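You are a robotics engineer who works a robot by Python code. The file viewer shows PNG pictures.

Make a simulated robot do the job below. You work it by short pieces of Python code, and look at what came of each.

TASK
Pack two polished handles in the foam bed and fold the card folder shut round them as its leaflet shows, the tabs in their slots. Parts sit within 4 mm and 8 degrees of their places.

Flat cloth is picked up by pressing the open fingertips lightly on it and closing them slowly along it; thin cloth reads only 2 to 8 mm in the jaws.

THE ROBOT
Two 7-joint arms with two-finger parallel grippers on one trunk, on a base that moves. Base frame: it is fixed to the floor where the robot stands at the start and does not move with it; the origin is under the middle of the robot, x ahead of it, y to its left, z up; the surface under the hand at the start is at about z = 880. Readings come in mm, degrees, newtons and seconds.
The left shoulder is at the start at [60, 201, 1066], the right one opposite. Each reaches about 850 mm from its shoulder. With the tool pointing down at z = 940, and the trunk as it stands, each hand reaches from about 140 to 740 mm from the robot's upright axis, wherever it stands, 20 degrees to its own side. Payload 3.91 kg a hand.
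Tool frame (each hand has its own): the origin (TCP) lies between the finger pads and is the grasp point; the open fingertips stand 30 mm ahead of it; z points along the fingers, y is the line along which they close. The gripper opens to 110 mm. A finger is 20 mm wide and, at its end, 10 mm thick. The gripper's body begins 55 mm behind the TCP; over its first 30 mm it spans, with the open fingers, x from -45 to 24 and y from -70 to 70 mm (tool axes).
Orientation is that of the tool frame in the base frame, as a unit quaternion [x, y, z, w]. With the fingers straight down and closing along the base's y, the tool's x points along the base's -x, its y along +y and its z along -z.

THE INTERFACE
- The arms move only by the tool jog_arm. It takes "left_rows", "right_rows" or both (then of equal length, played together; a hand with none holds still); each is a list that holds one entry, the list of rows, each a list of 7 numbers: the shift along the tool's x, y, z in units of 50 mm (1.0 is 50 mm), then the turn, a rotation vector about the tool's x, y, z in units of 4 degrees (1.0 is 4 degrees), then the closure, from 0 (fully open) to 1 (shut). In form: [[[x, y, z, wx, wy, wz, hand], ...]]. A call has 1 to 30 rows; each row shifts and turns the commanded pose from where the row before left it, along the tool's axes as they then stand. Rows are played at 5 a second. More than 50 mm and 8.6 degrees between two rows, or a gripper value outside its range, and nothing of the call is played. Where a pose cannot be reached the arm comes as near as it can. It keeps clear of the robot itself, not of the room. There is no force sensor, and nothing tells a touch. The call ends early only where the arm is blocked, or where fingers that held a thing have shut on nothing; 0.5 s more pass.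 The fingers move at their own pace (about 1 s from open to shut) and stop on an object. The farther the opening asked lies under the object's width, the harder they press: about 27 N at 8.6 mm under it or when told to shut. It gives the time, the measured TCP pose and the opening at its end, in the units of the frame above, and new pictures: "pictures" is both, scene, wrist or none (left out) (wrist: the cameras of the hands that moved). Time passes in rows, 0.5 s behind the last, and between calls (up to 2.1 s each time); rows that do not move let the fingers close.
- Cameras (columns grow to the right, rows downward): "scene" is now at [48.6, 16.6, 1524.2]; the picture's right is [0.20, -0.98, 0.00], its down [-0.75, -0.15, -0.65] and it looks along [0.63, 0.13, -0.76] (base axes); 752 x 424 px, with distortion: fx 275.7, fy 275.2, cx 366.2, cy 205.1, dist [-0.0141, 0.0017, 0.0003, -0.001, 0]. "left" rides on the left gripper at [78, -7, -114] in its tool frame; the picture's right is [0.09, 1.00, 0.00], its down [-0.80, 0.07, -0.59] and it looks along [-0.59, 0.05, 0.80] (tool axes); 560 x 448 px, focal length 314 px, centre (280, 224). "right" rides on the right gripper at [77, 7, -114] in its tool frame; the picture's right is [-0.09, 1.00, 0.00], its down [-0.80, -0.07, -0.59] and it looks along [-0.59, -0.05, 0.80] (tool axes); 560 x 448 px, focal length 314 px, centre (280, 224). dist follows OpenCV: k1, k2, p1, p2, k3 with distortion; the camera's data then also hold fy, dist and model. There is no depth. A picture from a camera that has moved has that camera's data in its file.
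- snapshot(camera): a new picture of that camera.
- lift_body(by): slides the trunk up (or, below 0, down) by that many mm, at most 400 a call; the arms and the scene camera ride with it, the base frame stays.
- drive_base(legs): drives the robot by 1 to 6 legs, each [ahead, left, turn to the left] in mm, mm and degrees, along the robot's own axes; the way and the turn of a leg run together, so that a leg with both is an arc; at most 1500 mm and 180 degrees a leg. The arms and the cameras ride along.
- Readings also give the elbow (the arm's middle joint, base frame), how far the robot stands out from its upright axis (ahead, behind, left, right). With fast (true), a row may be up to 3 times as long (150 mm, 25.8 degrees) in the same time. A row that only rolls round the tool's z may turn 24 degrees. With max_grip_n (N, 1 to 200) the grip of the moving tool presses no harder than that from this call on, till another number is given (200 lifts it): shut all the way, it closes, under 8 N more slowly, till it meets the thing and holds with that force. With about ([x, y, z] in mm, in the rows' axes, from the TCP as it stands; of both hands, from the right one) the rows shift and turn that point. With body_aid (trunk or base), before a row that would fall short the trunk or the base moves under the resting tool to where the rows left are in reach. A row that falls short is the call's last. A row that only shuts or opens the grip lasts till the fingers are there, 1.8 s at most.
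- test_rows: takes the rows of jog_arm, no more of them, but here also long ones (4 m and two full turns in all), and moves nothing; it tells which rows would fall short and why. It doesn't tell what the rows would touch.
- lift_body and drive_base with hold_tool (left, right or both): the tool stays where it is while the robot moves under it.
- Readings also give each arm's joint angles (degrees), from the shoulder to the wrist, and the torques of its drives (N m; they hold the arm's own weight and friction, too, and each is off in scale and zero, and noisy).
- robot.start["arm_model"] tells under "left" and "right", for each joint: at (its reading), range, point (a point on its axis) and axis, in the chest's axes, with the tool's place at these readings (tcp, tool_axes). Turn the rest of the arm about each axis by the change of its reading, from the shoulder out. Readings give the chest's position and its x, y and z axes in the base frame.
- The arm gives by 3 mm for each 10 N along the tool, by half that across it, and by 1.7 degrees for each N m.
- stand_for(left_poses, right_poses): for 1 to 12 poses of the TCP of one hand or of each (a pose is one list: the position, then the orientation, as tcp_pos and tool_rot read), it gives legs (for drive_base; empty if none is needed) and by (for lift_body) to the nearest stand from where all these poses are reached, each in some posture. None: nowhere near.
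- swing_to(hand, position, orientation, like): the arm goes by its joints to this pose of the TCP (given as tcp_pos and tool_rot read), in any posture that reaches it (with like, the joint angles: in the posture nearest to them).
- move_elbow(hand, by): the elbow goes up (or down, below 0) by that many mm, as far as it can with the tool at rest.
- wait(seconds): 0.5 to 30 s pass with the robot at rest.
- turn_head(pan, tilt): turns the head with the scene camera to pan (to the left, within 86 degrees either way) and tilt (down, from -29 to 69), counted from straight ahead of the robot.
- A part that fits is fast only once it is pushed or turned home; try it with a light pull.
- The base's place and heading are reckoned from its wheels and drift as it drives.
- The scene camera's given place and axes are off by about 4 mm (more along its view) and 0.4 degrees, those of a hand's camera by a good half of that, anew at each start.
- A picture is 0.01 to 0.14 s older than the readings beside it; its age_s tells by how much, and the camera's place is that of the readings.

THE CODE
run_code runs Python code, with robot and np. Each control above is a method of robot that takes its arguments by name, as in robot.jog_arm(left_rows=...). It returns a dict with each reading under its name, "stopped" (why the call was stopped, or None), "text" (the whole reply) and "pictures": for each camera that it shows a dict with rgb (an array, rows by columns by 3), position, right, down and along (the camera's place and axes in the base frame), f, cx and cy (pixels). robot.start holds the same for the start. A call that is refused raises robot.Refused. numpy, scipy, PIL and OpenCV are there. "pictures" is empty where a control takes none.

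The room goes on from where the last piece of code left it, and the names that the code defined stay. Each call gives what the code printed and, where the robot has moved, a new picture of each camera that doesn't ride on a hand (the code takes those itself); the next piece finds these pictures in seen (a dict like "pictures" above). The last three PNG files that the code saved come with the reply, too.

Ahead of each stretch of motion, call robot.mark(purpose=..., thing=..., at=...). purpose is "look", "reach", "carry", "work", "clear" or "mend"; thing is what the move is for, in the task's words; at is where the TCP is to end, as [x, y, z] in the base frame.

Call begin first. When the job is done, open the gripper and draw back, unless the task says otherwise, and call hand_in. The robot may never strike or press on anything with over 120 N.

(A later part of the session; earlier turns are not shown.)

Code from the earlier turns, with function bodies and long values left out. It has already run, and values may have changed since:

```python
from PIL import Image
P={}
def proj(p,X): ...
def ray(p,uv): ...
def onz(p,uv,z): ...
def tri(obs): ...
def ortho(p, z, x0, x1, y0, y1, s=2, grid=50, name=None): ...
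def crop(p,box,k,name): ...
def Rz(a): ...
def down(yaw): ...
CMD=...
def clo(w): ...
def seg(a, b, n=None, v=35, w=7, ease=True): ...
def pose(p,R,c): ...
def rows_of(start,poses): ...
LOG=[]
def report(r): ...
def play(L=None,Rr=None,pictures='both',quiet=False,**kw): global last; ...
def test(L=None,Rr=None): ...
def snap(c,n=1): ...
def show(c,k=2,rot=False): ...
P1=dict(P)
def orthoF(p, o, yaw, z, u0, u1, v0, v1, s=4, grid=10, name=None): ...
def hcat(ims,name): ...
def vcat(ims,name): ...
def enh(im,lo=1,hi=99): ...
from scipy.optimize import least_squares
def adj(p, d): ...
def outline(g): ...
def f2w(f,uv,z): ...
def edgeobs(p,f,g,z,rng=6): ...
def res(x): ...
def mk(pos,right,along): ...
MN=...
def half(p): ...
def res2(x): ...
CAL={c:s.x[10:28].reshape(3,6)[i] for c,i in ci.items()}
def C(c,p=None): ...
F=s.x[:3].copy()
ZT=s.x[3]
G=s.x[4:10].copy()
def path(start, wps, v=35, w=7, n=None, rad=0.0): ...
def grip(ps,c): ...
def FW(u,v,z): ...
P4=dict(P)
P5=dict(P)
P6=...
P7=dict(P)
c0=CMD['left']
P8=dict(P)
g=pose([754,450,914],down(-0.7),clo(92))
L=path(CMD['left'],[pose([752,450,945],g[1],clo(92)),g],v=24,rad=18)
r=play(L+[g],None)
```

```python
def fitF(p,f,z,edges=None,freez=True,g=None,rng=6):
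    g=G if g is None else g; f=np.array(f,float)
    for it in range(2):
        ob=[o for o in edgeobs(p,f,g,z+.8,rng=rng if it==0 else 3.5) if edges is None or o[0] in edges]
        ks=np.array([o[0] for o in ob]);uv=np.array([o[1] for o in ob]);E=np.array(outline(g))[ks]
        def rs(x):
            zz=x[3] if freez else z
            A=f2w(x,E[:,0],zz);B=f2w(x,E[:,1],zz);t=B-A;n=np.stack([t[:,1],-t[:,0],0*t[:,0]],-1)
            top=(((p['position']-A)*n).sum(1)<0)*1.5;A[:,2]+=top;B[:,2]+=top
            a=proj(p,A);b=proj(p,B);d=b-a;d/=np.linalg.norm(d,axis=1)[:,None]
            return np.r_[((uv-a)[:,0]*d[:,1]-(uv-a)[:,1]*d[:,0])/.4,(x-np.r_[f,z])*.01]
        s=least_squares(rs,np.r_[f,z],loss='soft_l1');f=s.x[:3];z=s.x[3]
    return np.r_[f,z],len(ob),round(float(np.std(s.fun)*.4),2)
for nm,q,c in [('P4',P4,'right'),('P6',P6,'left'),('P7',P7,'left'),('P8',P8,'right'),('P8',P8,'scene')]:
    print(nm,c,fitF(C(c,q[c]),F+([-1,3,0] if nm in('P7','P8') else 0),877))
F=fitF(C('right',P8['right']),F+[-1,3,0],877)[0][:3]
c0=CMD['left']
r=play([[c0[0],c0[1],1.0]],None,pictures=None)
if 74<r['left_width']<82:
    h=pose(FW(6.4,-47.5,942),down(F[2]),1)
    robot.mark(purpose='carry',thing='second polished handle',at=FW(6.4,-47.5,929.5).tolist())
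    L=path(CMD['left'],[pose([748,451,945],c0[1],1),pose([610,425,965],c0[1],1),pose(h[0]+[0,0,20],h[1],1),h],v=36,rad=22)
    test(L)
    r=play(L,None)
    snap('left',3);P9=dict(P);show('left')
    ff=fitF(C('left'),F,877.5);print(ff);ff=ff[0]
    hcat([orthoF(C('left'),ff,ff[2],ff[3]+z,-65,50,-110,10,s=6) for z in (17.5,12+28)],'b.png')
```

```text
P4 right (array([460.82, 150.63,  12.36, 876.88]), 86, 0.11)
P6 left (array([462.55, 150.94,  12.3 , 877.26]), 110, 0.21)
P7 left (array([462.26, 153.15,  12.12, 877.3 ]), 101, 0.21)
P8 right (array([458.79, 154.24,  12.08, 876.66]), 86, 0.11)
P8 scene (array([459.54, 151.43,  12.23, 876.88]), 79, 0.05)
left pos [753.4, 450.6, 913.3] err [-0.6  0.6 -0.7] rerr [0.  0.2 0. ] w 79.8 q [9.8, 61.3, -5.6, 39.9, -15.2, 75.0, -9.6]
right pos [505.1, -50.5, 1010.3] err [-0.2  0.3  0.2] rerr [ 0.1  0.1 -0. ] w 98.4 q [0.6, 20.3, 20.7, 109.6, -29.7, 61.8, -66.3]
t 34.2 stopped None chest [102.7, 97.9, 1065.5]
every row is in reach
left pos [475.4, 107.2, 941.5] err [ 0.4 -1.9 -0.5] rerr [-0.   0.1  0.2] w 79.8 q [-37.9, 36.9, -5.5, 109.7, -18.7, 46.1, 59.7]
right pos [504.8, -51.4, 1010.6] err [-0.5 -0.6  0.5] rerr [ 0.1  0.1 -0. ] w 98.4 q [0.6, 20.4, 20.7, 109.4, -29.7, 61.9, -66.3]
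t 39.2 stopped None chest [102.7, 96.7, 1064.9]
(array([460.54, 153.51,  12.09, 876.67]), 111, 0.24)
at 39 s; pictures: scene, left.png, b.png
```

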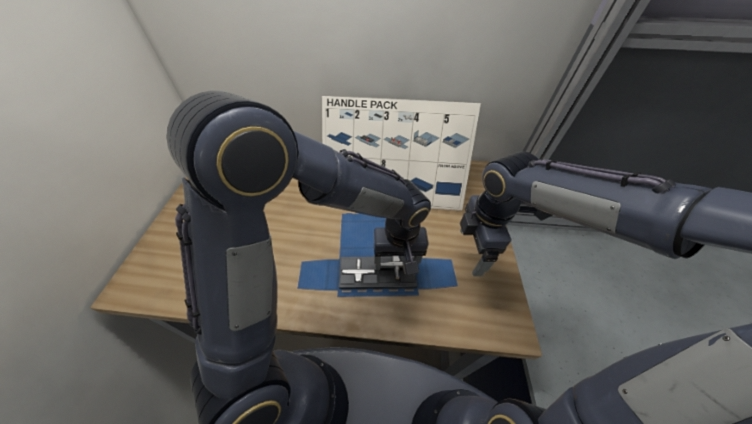

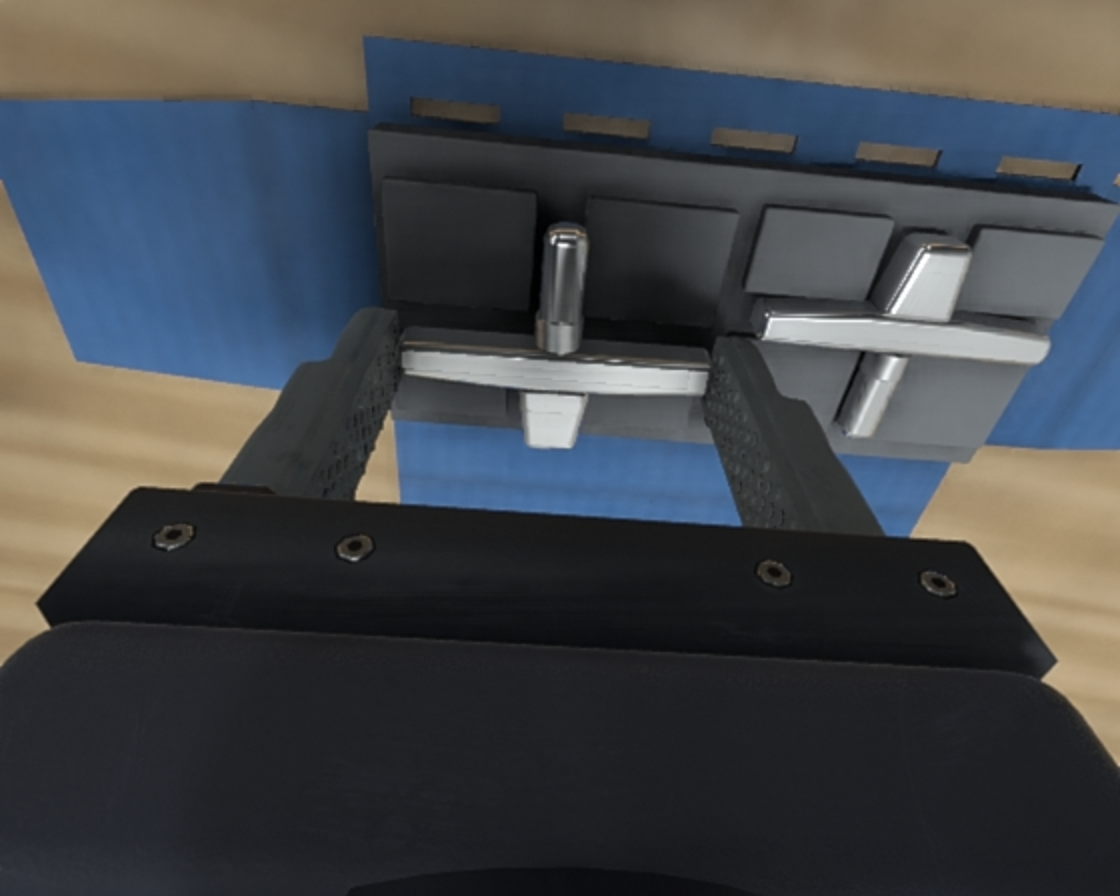

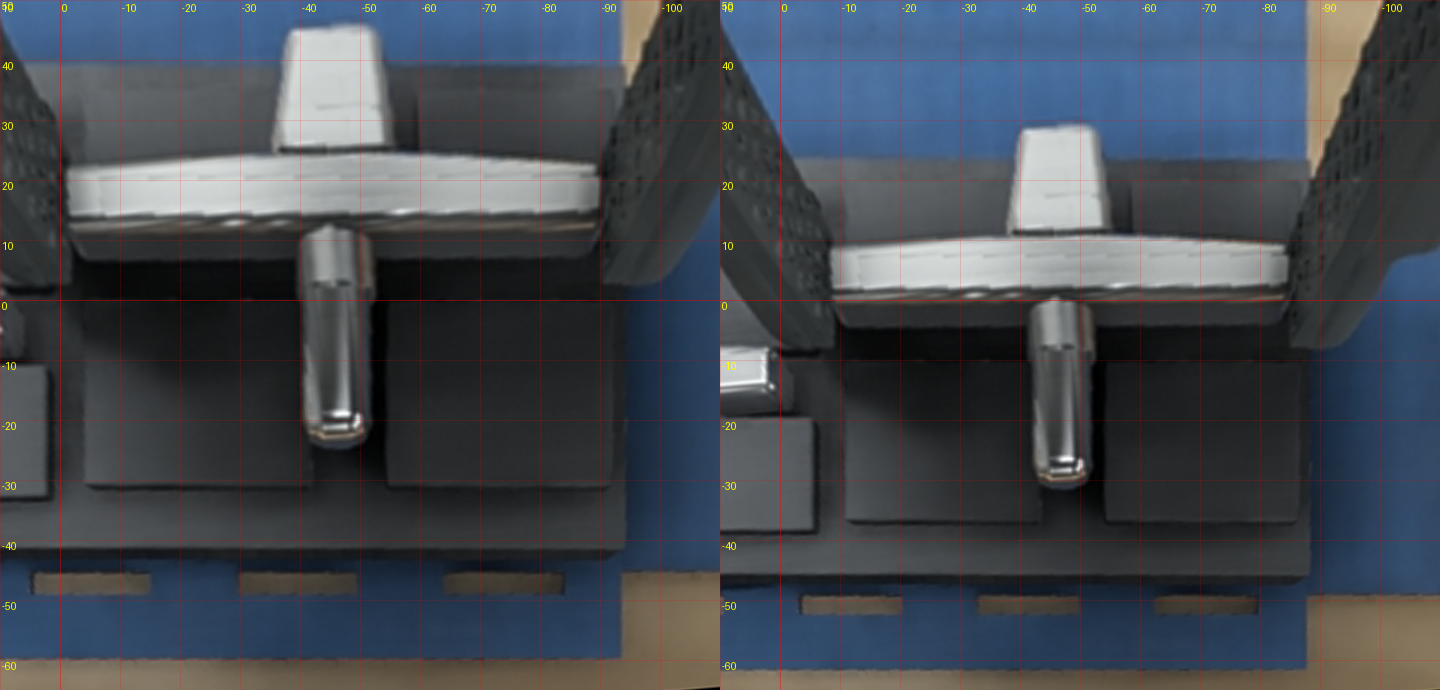

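```python
h7=C('left',P7['left'])['position'][2]-877.3; hn=C('left')['position'][2]-ff[3]; print(h7,hn)
z=942-(hn-h7)+1.0; print(z)
g=pose(FW(5.9,-49.0,z),down(F[2]),1)
r=play(seg(CMD['left'],g,n=4)+[g,[g[0],g[1],clo(87)]],None)
print(r['left_joint torques'],LOG[-2]['left_joint torques'])
snap('left',3);P10=dict(P);show('left')
ff=fitF(C('left'),F,877);print(ff);ff=ff[0]
hcat([orthoF(C('left'),ff,ff[2],ff[3]+z,-65,50,-110,10,s=6) for z in (17.5,25)],'b.png')
```

```text
165.26574225620948 177.202538160465
931.0632040957445
left pos [475.2, 107.5, 929.8] err [ 0.4 -0.1 -1.3] rerr [0.1 0.2 0.2] w 86.5 q [-37.6, 38.4, -5.7, 110.0, -18.9, 44.5, 59.8]
right pos [504.7, -51.5, 1010.6] err [-0.6 -0.7  0.5] rerr [ 0.1  0.1 -0. ] w 98.4 q [0.6, 20.4, 20.7, 109.4, -29.7, 61.9, -66.3]
t 40.9 stopped None chest [102.6, 96.7, 1064.9]
[-3.53, -11.46, 1.59, -4.32, -0.05, 0.06, -0.06] [-3.43, -12.06, 1.54, -4.4, -0.11, -0.01, -0.02]
(array([458.68, 155.6 ,  11.98, 877.28]), 97, 0.27)
at 41 s; pictures: scene, left.png, b.png
```

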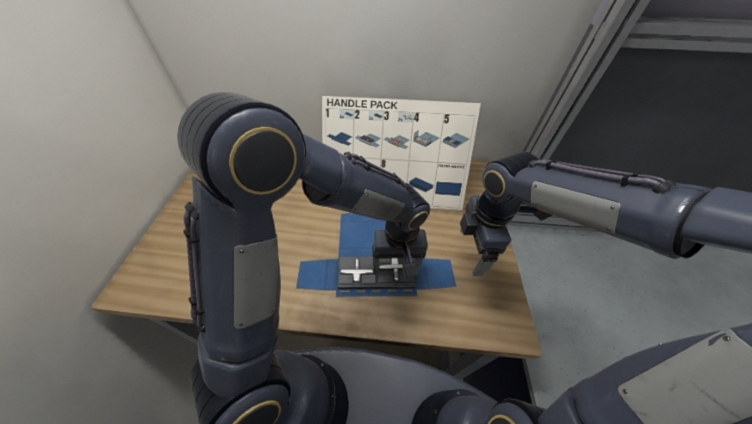

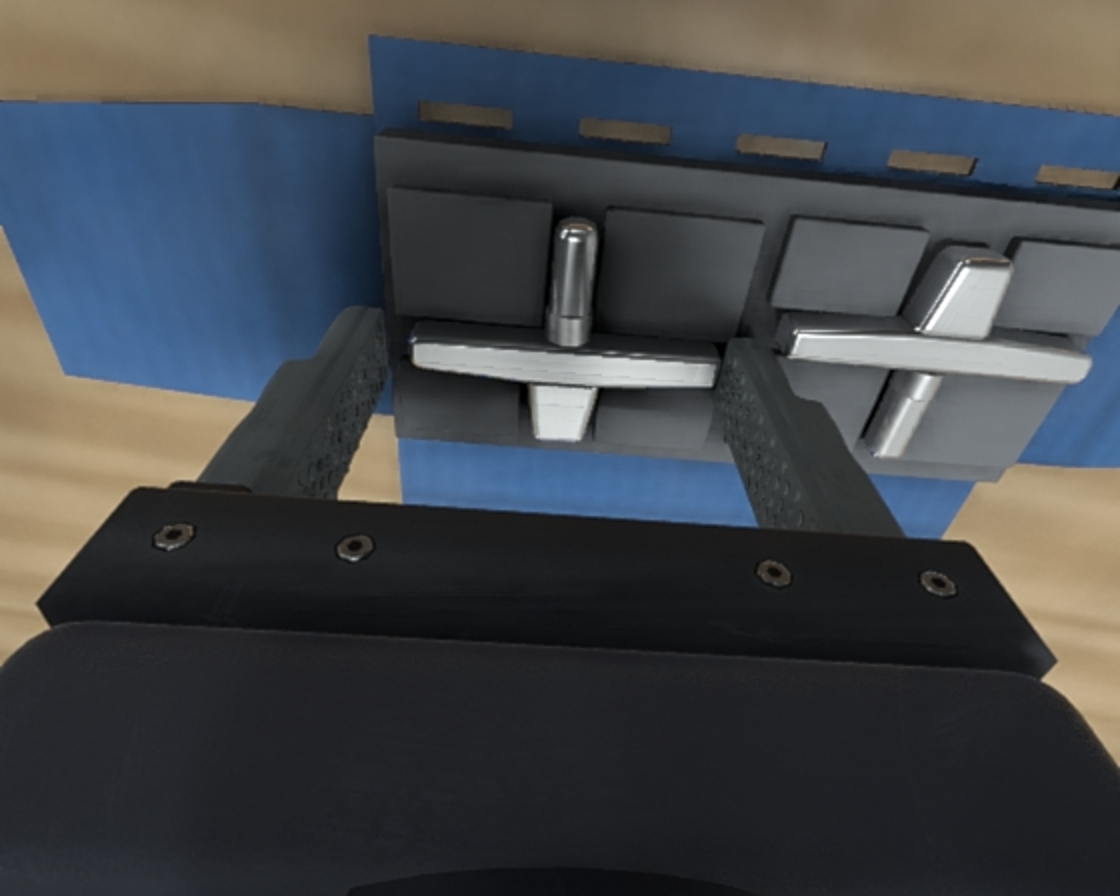

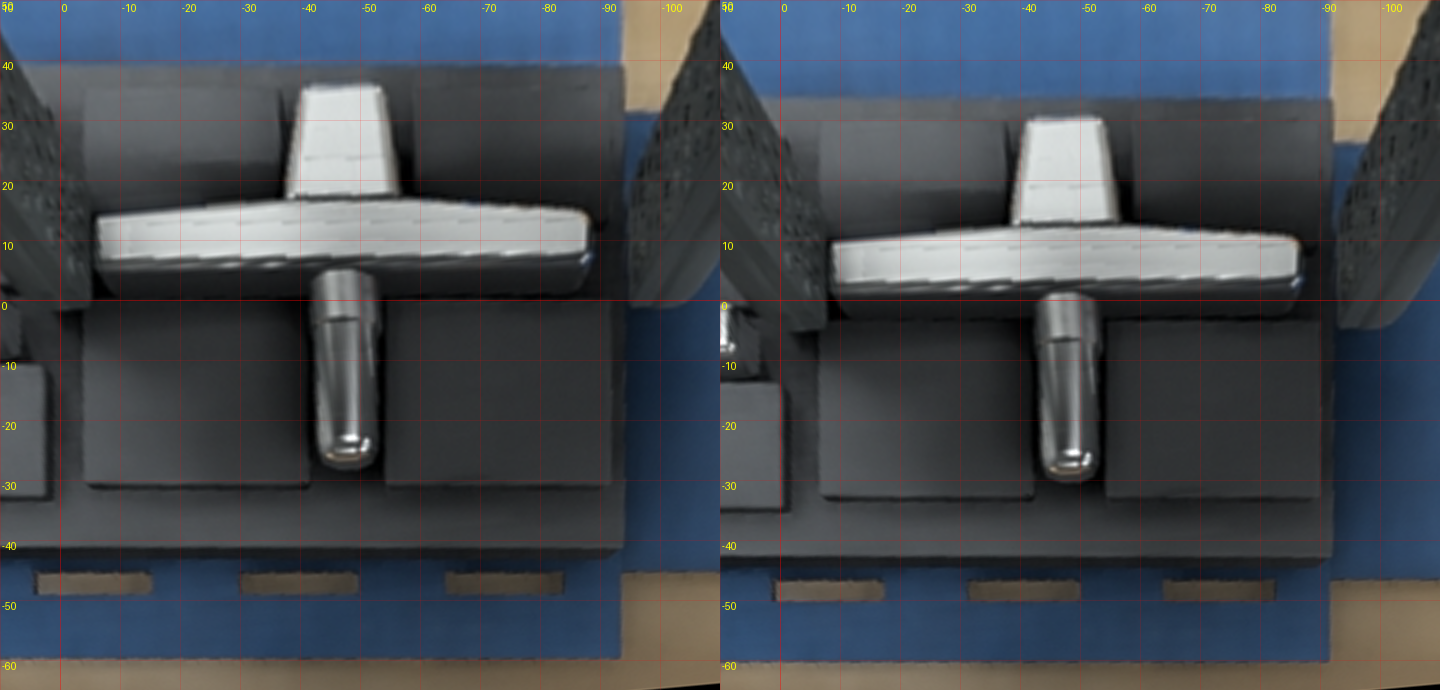

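```python
def inF(p,ff):
    q=dict(p);Ri=Rz(-ff[2]);q['position']=Ri.apply(p['position']-[ff[0],ff[1],ff[3]])
    for k in ['right','down','along']: q[k]=Ri.apply(p[k])
    return q
def CF(c,PP,**k):
    p=C(c,PP[c]);return inF(p,fitF(p,F,877,**k)[0])
a=CF('left',P7);b=CF('left',P10);print(a['position'],b['position'])
D=lambda x,y:(x/2-.25,y/2-.25)
for nm,u1,u2 in [('block near-left',(392,232),(795,221)),('block far',(528,325),(902,315)),('block2',(367,237),(765,225)),('block3',(179,333),(548,326)),('slot',(348,162),(889,166)),('hub top',(580,272),(985,263)),('bar end',(416,368),(792,356)),('spindle',(558,466),(884,456))]:
    print(nm,tri([(a,D(*u1)),(b,D(*u2))]))
b9=CF('left',P9);print('slab far-left',tri([(a,D(699,493)),(b,D(997,483))]),tri([(a,D(776,231)),(b9,D(1116,203))]))
ims=[]
for z in (12,16,24):
    A=np.array(orthoF(a,(0,0),0,z,-50,45,-10,100,s=4,grid=0).convert('L'));B=np.array(orthoF(b,(0,0),0,z,-50,45,-10,100,s=4,grid=0).convert('L'))
    ims.append(Image.fromarray(np.clip(np.stack([A,B,B],-1)*1.6,0,255).astype(np.uint8)))
hcat(ims,'a.png')
```

```text
[-83.16  37.76 165.26] [-71.34 -56.1  166.99]
block near-left (array([-32.16,   2.55,  17.44]), [0.3787835129571733, 0.3460532960912368])
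block far (array([-12.6 ,  35.81,  19.52]), [0.4870871281236081, 0.4667020741414419])
block2 (array([-30.14,  -3.71,  16.26]), [0.06061460732442669, 0.007148119334094065])
block3 (array([ -1.5 , -52.73,  19.57]), [0.6951952741058627, 0.6469158221458666])
slot (array([-52.79,   3.29,  49.  ]), [5.499601535221764, 5.539414101471203])
hub top (array([-28.84,  47.04,  23.55]), [1.135187879999507, 1.1321130330936318])
bar end (array([-1.9 ,  8.64, 26.66]), [0.18698150606612712, 0.20986828688465667])
spindle (array([29.64, 47.44, 21.82]), [0.03831835530162373, 0.04026083013943504])
slab far-left (array([42.9 , 93.67, 13.01]), [0.09372168750264005, 0.09975481748760773]) (array([-39.41,  94.41,   9.53]), [0.6981961056807203, 0.7144854723644879])
at 41 s; pictures: a.png
```

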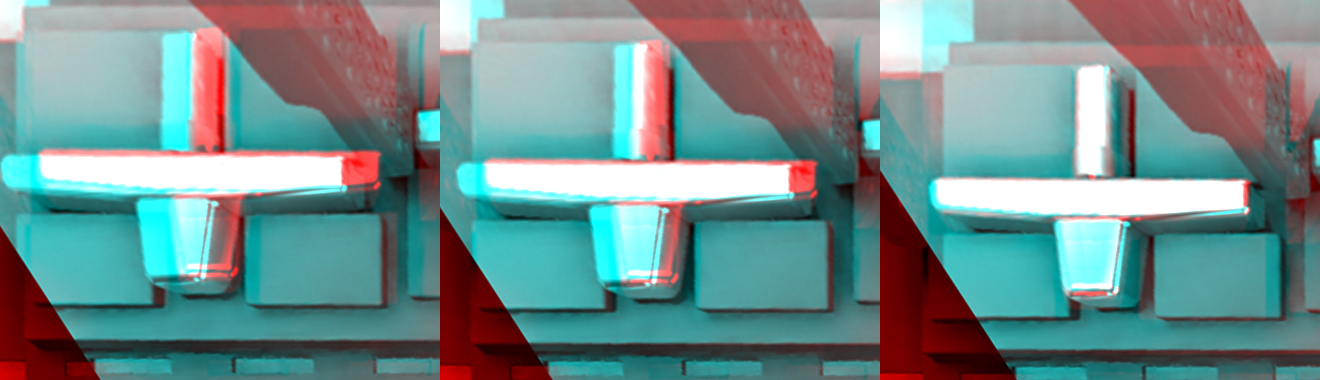

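```python
F=ff[:3].copy();ZT=877.2
c0=CMD['left']
RL=down(F[2]-90);RR=down(F[2]+90)
gL=pose(FW(0,168,916),RL,clo(92));gR=pose(FW(0,-168,916),RR,clo(92))
L=path(c0,[pose(c0[0]+[0,0,32],c0[1],c0[2]),pose(FW(0,165,955),RL,clo(92)),gL],v=26,w=8,rad=14)
Rr=path(CMD['right'],[gR],n=8);Rr=[CMD['right']]*(len(L)-8)+Rr
test(L,Rr)
robot.mark(purpose='reach',thing='side flaps of the card folder',at=FW(0,168,907).tolist())
r=play(L,Rr)
print(r['left_joint torques'],r['right_joint torques'])
for c in ['left','right','scene']: snap(c,3)
P11=dict(P);show('left');show('right')
def toolF(c,ff,p=None):
    # tool pose in folder frame from camera
    q=inF(C(c,p),ff);m=adj(MN[c],CAL[c])
    Rm=np.array([q['right'],q['down'],q['along']]).T@np.array([m['right'],m['down'],m['along']])
    return q['position']-Rm@m['position'],Rm
for c in ['left','right']:
    f_=fitF(C(c),F,877);t,Rm=toolF(c,f_[0]);print(c,f_,t,Rm[:,1])
crop(P['scene'],(280,190,480,320),6,'s.png')
```

```text
every row is in reach
left pos [422.6, 321.2, 915.1] err [-1.2  1.3 -0.9] rerr [0.3 0.2 0.1] w 92.5 q [0.2, 16.6, 0.2, 131.5, -35.0, 37.2, -48.8]
right pos [492.2, -7.5, 915.5] err [-1.4  1.2 -0.5] rerr [ 0.1  0.1 -0.1] w 92.3 q [-5.3, 33.5, 15.9, 115.6, -39.6, 46.4, -51.2]
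t 45.0 stopped None chest [103.4, 98.7, 1066.5]
[-2.35, -7.79, 1.5, -2.97, -0.12, 0.1, 0.07] [-3.29, -16.63, 3.62, -4.27, 0.06, -0.09, -0.08]
left (array([458.55, 153.34,  11.95, 878.23]), 42, 0.19) [  0.49 170.79  37.29] [ 1.  0. -0.]
right (array([458.48, 157.33,  11.86, 877.34]), 40, 0.23) [  -0.91 -168.32   37.52] [-1. -0. -0.]
at 45 s; pictures: scene, left.png, right.png, s.png
```

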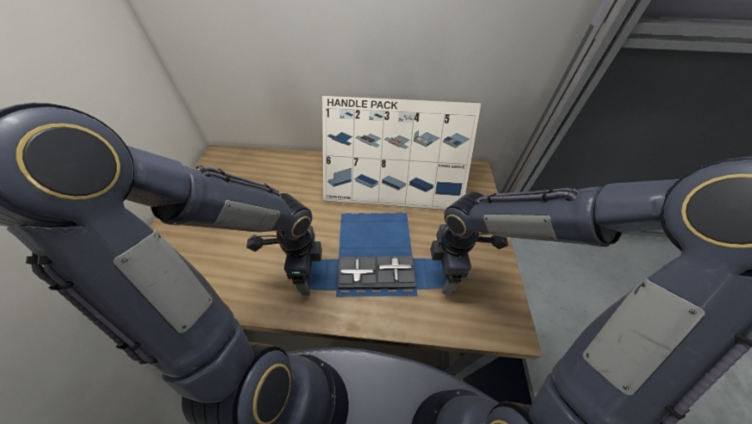

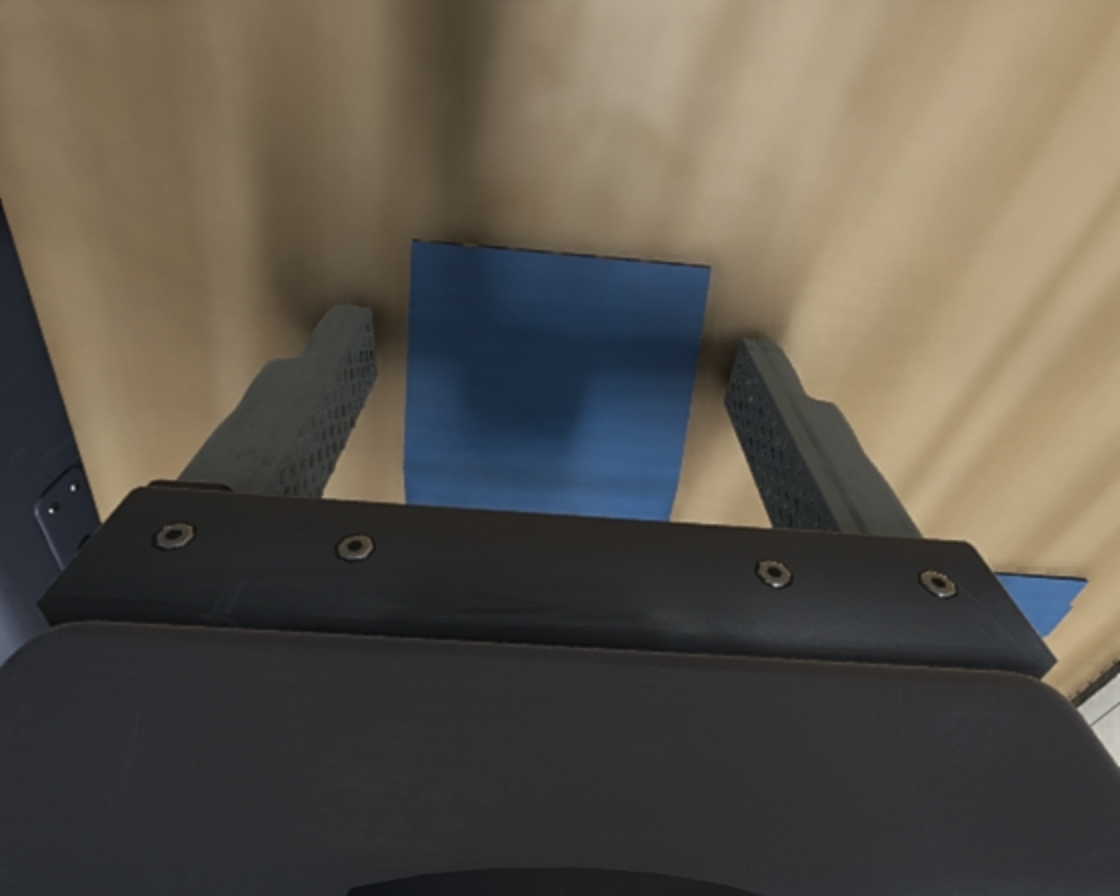

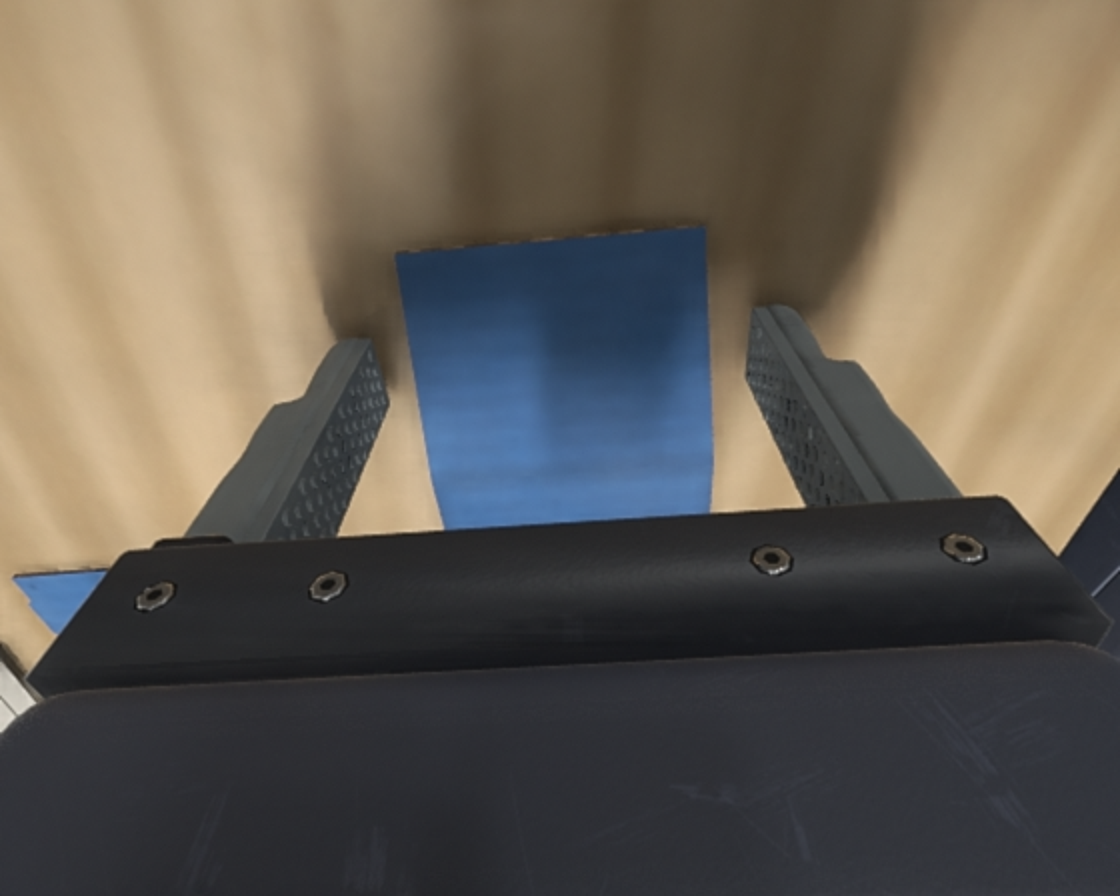

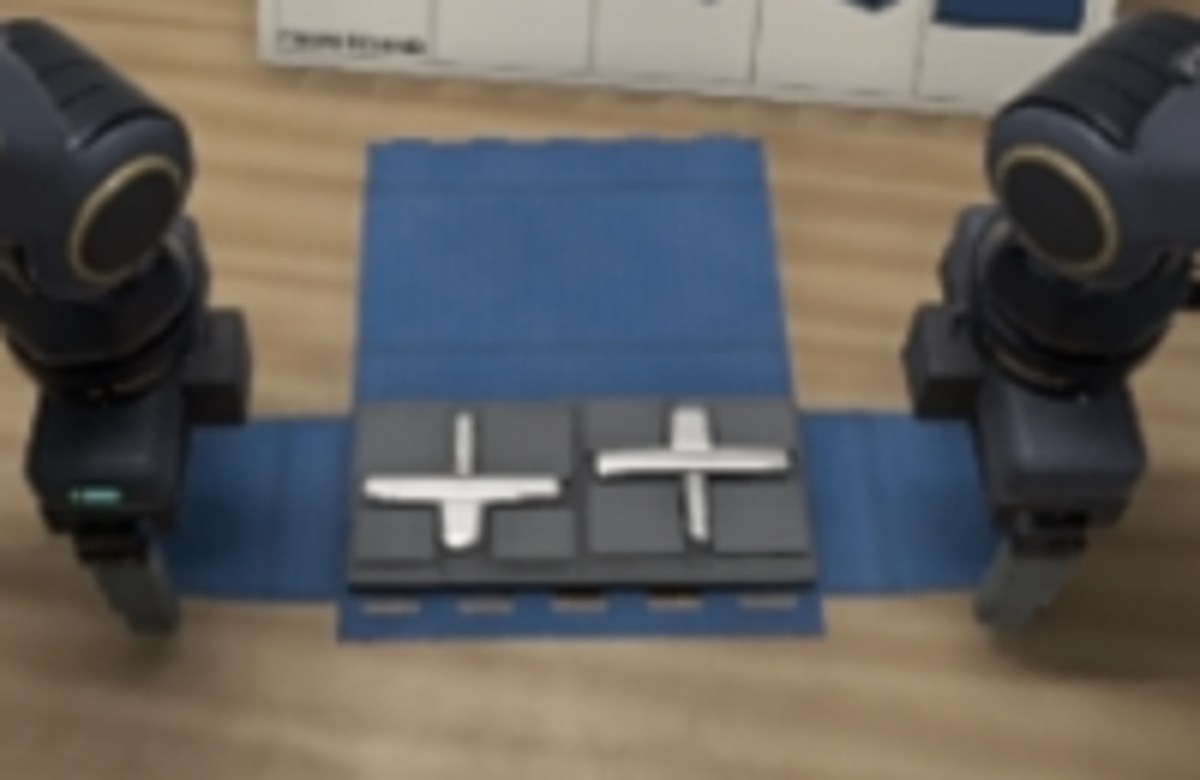

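```python
gL=pose(FW(-0.5,166.5,908.7),RL,clo(92));gR=pose(FW(0.9,-168,908.6),RR,clo(92))
r=play(seg(CMD['left'],gL,n=3),seg(CMD['right'],gR,n=3),max_grip_n=6)
print(r['left_joint torques'],r['right_joint torques'])
for c in ['left','right']:
    f_=fitF(C(c),F,877);t,Rm=toolF(c,f_[0]);print(c,f_,t,Rm[:,1])
def torq(n=12):
    rs=[robot.snapshot(camera='left') for i in range(n)]
    return rs[0].keys()
print(torq(1))
```

```text
left pos [422.8, 317.8, 909.8] err [-0.8 -0.6  1.1] rerr [0.3 0.  0.1] w 92.3 q [-0.1, 17.8, -0.2, 131.8, -36.0, 35.9, -47.6]
right pos [492.9, -8.1, 909.8] err [-1.5  0.5  1.2] rerr [ 0.1 -0.1 -0.1] w 92.3 q [-5.3, 34.4, 15.3, 115.6, -40.3, 45.5, -50.8]
t 46.0 stopped None chest [102.9, 98.6, 1066.7]
[-1.42, -6.2, 1.5, -2.39, 0.06, -0.19, -0.06] [-3.27, -15.59, 3.24, -4.49, -0.05, -0.19, -0.02]
left (array([458.61, 152.89,  11.96, 876.25]), 41, 0.22) [ -0.23 168.73  32.03] [ 1. -0.  0.]
right (array([458.72, 157.36,  11.7 , 877.57]), 35, 0.19) [  -0.23 -169.     31.56] [-1. -0. -0.]
dict_keys(['stopped', 'text', 'taken', 'pictures'])
at 46 s; pictures: scene
```

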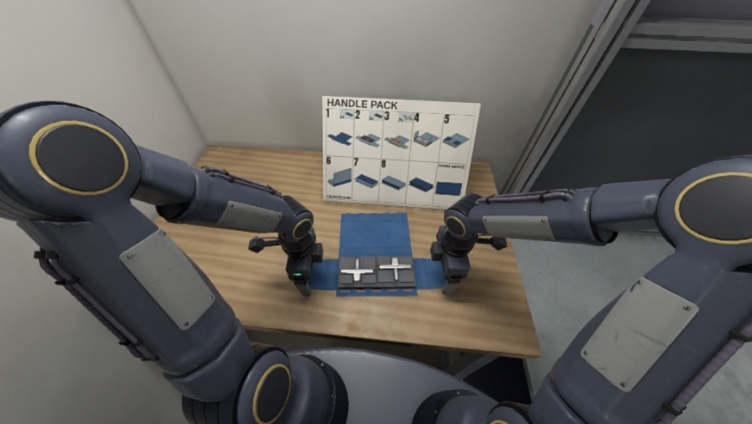

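```python
r=play([[gL[0],RL,clo(60)]],[[gR[0],RR,clo(60)]],max_grip_n=6)
print(r['left_joint torques'],r['right_joint torques'])
P12=dict(P);show('left');show('right')
```

```text
left pos [423.1, 317.5, 909.8] err [-0.5 -0.9  1.1] rerr [0.  0.  0.3] w 78.4 q [0.0, 17.8, -0.1, 131.7, -35.8, 35.9, -47.8]
right pos [493.3, -8.1, 909.8] err [-1.1  0.5  1.2] rerr [-0.  -0.  -0.1] w 78.7 q [-5.4, 34.4, 15.3, 115.5, -40.3, 45.6, -50.8]
t 47.3 stopped None chest [101.8, 97.5, 1065.5]
[-1.7, -5.61, 1.52, -2.18, 0.02, -0.2, -0.1] [-3.25, -14.45, 2.95, -3.38, 0.16, -0.06, -0.07]
at 47 s; pictures: scene, left.png, right.png
```

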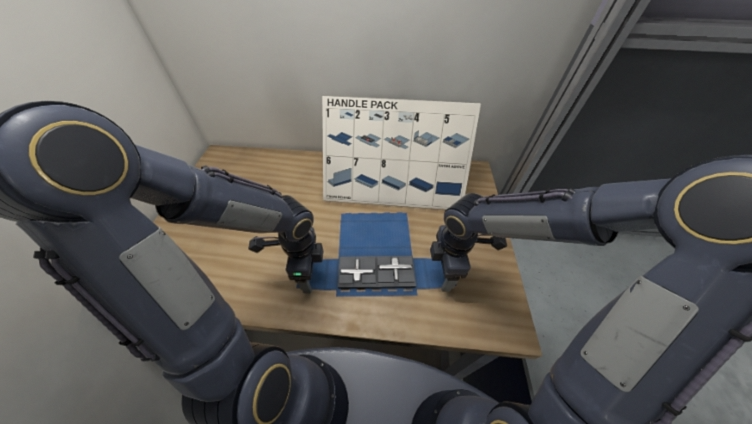

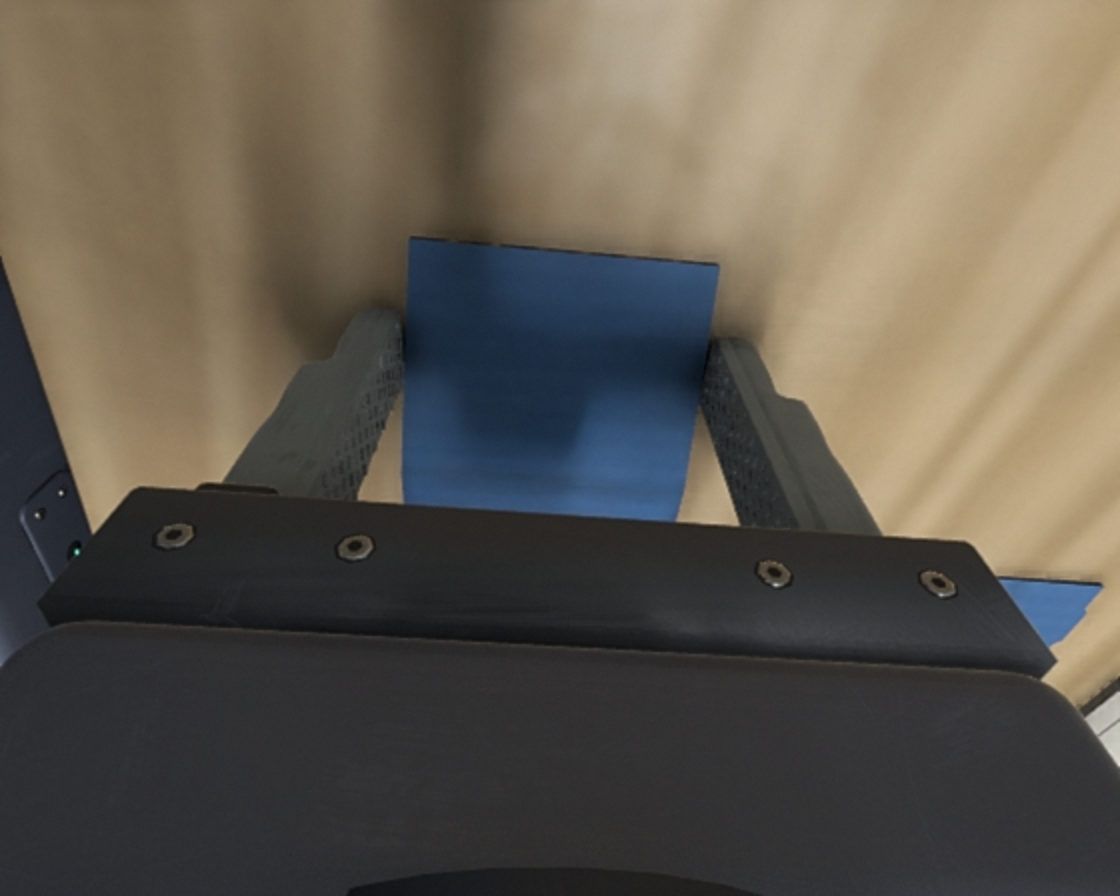

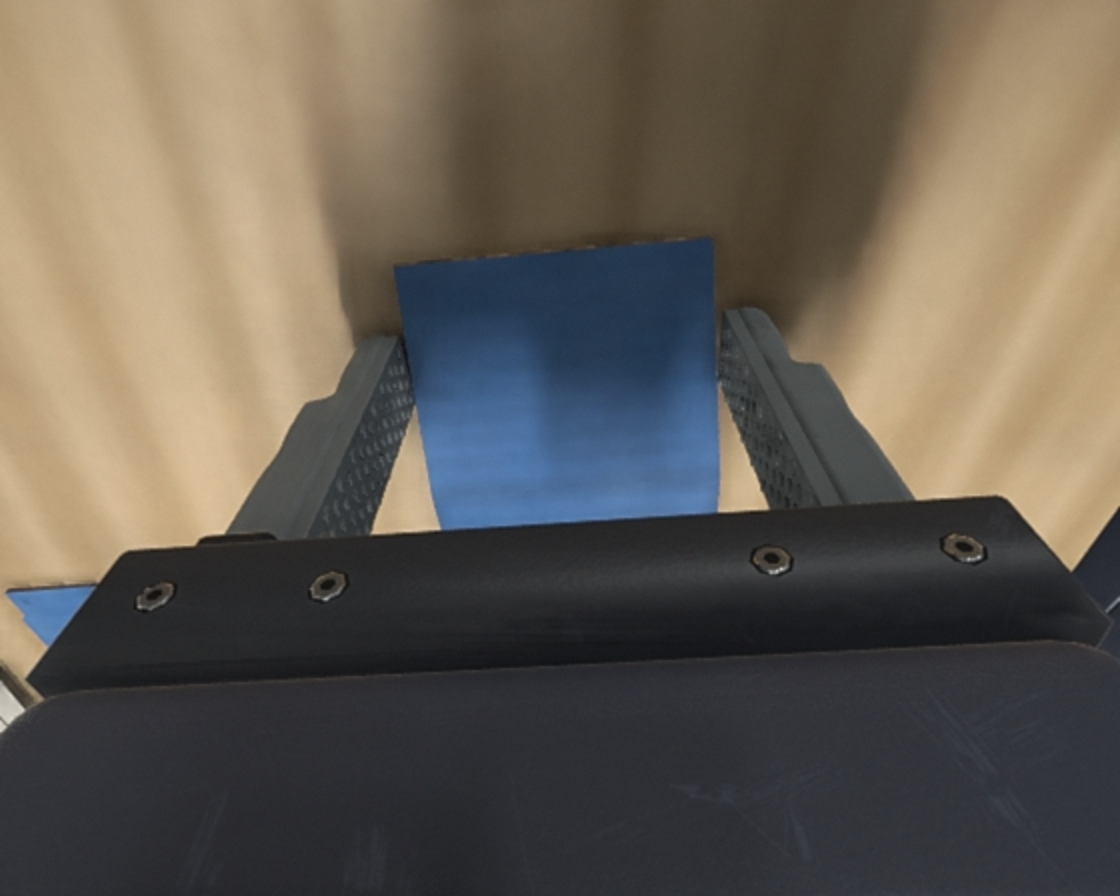

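```python
def flap(th,c,r=62.):
    t=np.radians(th);dv=r*(1-np.cos(t));z=910+r*np.sin(t)
    return pose(FW(-0.5,166.5-dv,z),RL,c),pose(FW(0.9,-168+dv,z),RR,c)
robot.mark(purpose='work',thing='side walls of the card folder',at=flap(90,0)[0][0].tolist())
ps=[flap(t,clo(60)) for t in (3,9,16,23,30,35)]
r=play([p[0] for p in ps],[p[1] for p in ps])
print(r['left_joint torques'],r['right_joint torques'])
P13=dict(P);show('left');show('right');crop(P['scene'],(280,190,480,320),6,'s.png')
```

```text
left pos [426.3, 307.5, 944.3] err [ 0.3  0.1 -1.3] rerr [0.1 0.1 0.3] w 78.3 q [-2.0, 12.8, 3.1, 129.8, -30.8, 43.7, -49.3]
right pos [491.2, 2.0, 945.9] err [-0.9 -0.4  0.3] rerr [-0.   0.3 -0.1] w 78.8 q [-6.7, 30.6, 18.2, 113.7, -36.1, 51.7, -52.2]
t 49.0 stopped None chest [102.8, 99.1, 1063.6]
[-1.95, -7.76, 1.92, -3.92, -0.04, -0.05, -0.11] [-3.16, -15.75, 3.86, -5.74, 0.11, -0.12, -0.09]
at 49 s; pictures: scene, left.png, right.png, s.png
```

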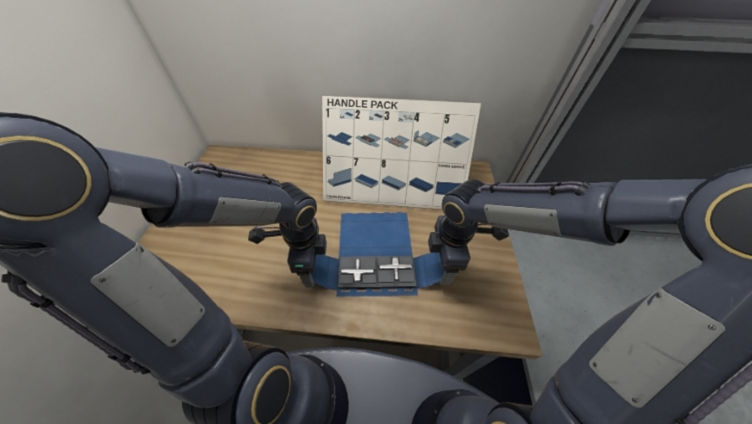

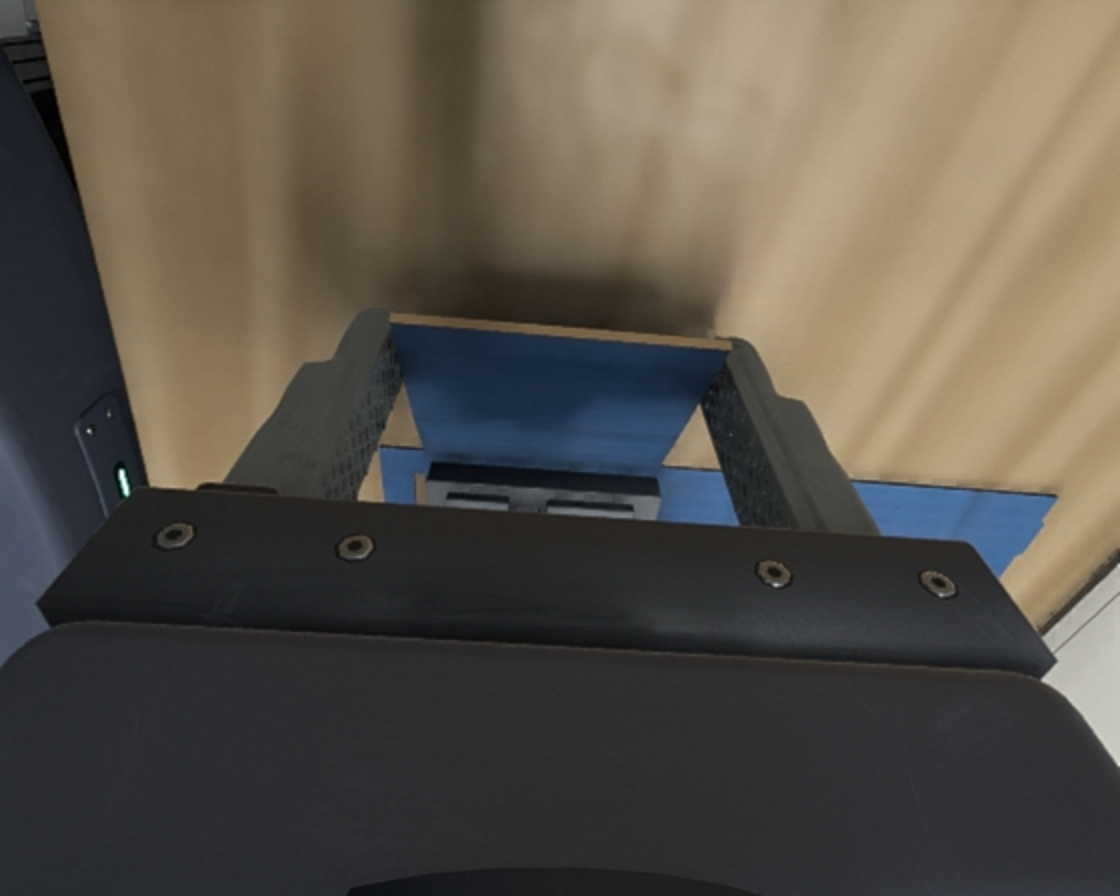

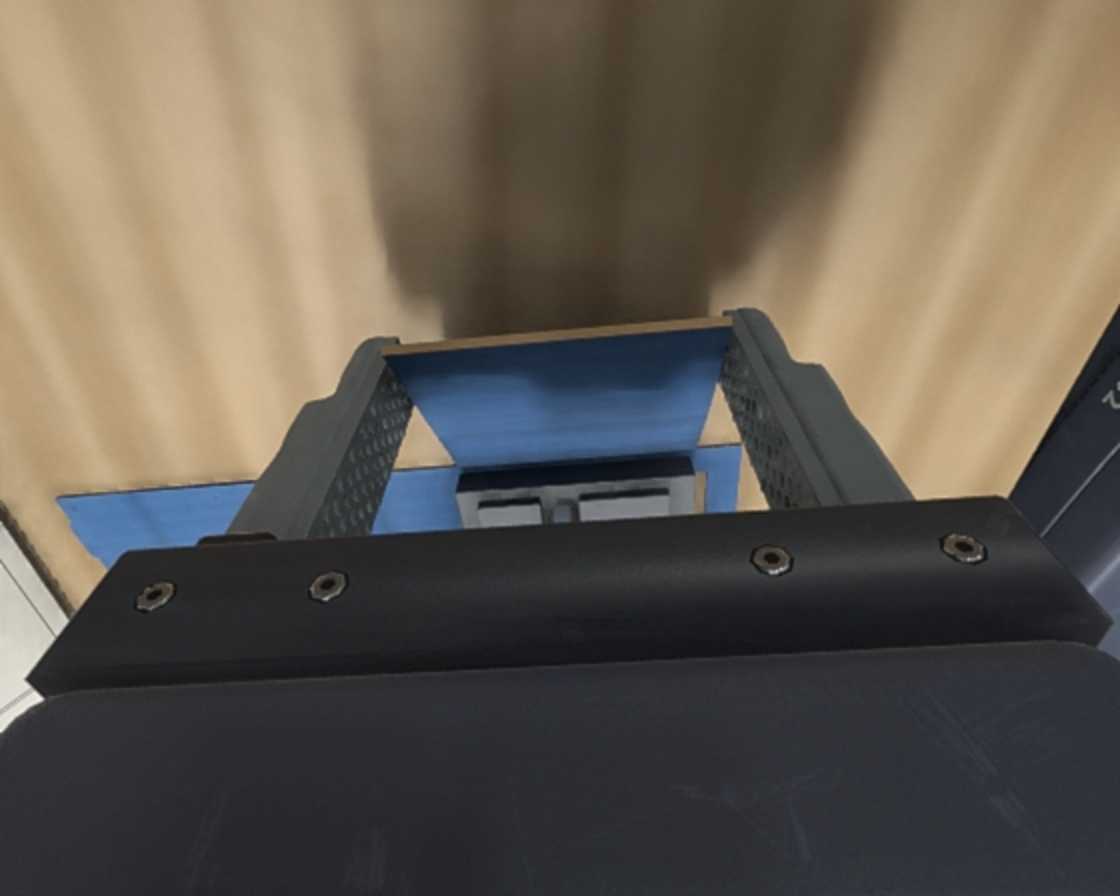

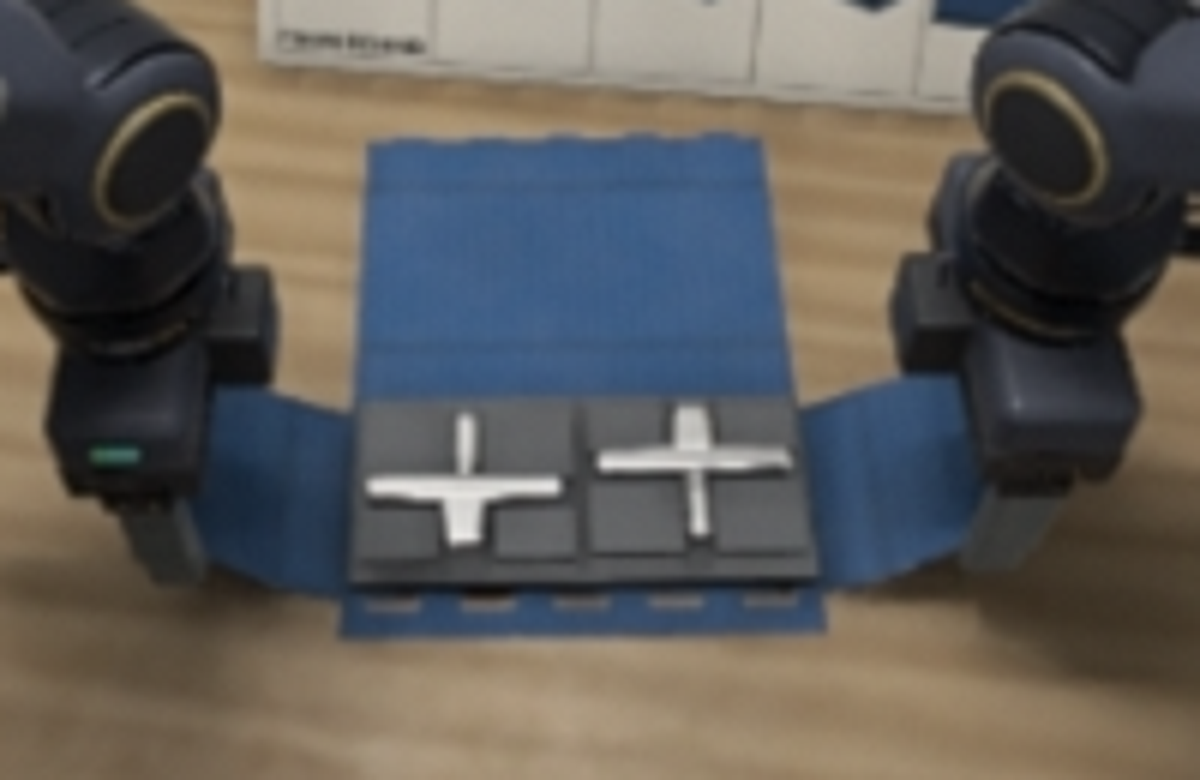

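```python
ps=[flap(t,clo(60)) for t in (41,50,59,68,77,85,91,94)]
r=play([p[0] for p in ps],[p[1] for p in ps])
print(r['left_joint torques'],r['right_joint torques'])
snap('scene',3)
P14=dict(P);show('left');show('right');crop(P['scene'],(280,190,480,320),6,'s.png')
```

```text
STOPPED time: 51.5
left_tcp_pos: [436.8, 253.8, 970.9]
left_tool_rot: [0.629, 0.777, 0.0, -0.003]
left_width: 63.5
left_joint angles: [-9.8, 15.0, 7.8, 125.0, -28.2, 50.2, -40.6]
left_joint torques: [-2.17, -6.9, 1.92, -4.5, -0.06, -0.05, -0.04]
left_elbow: [246.9, 398.6, 1379.2]
right_tcp_pos: [479.4, 56.2, 972.3]
right_tool_rot: [0.777, -0.63, 0.001, -0.001]
right_width: 78.4
right_joint angles: [-14.4, 31.7, 20.8, 110.4, -33.7, 56.3, -45.3]
right_joint torques: [-3.46, -14.94, 3.32, -5.9, 0.14, -0.15, -0.01]
right_elbow: [333.2, -159.2, 1351.8]
left joints allow a turn about the tool's z of: [140.0, -310.0]
right joints allow a turn about the tool's z of: [300.0, -150.0]
trunk travel left (down, up): [-510.0, 80.0]
robot x, y, heading: [99.3, 97.0, 0.1]
stands out: [438.0, 287.0, 370.0, 329.0]
chest position: [102.7, 99.1, 1063.6]
chest axes: [[1.0, 0.0015, -0.0015], [-0.0015, 1.0, -0.0003], [0.0015, 0.0003, 1.0]]
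head pan, tilt: [11.4, 49.7]
stopped in row 8 (left hand): the held thing left the tool; the commanded pose is now the measured one
left pos [436.8, 253.8, 970.9] err [-0.6  0.3 -0.9] rerr [0.2 0.3 0. ] w 63.5 q [-9.8, 15.0, 7.8, 125.0, -28.2, 50.2, -40.6]
right pos [479.4, 56.2, 972.3] err [-1.3 -0.1  0.5] rerr [ 0.  -0.2 -0.1] w 78.4 q [-14.4, 31.7, 20.8, 110.4, -33.7, 56.3, -45.3]
t 51.5 stopped stopped in row 8 (left hand): the held thing left the tool; the commanded pose is now the measured one chest [102.7, 99.1, 1063.6]
[-2.17, -6.9, 1.92, -4.5, -0.06, -0.05, -0.04] [-3.46, -14.94, 3.32, -5.9, 0.14, -0.15, -0.01]
at 51 s; pictures: scene, left.png, right.png, s.png
```

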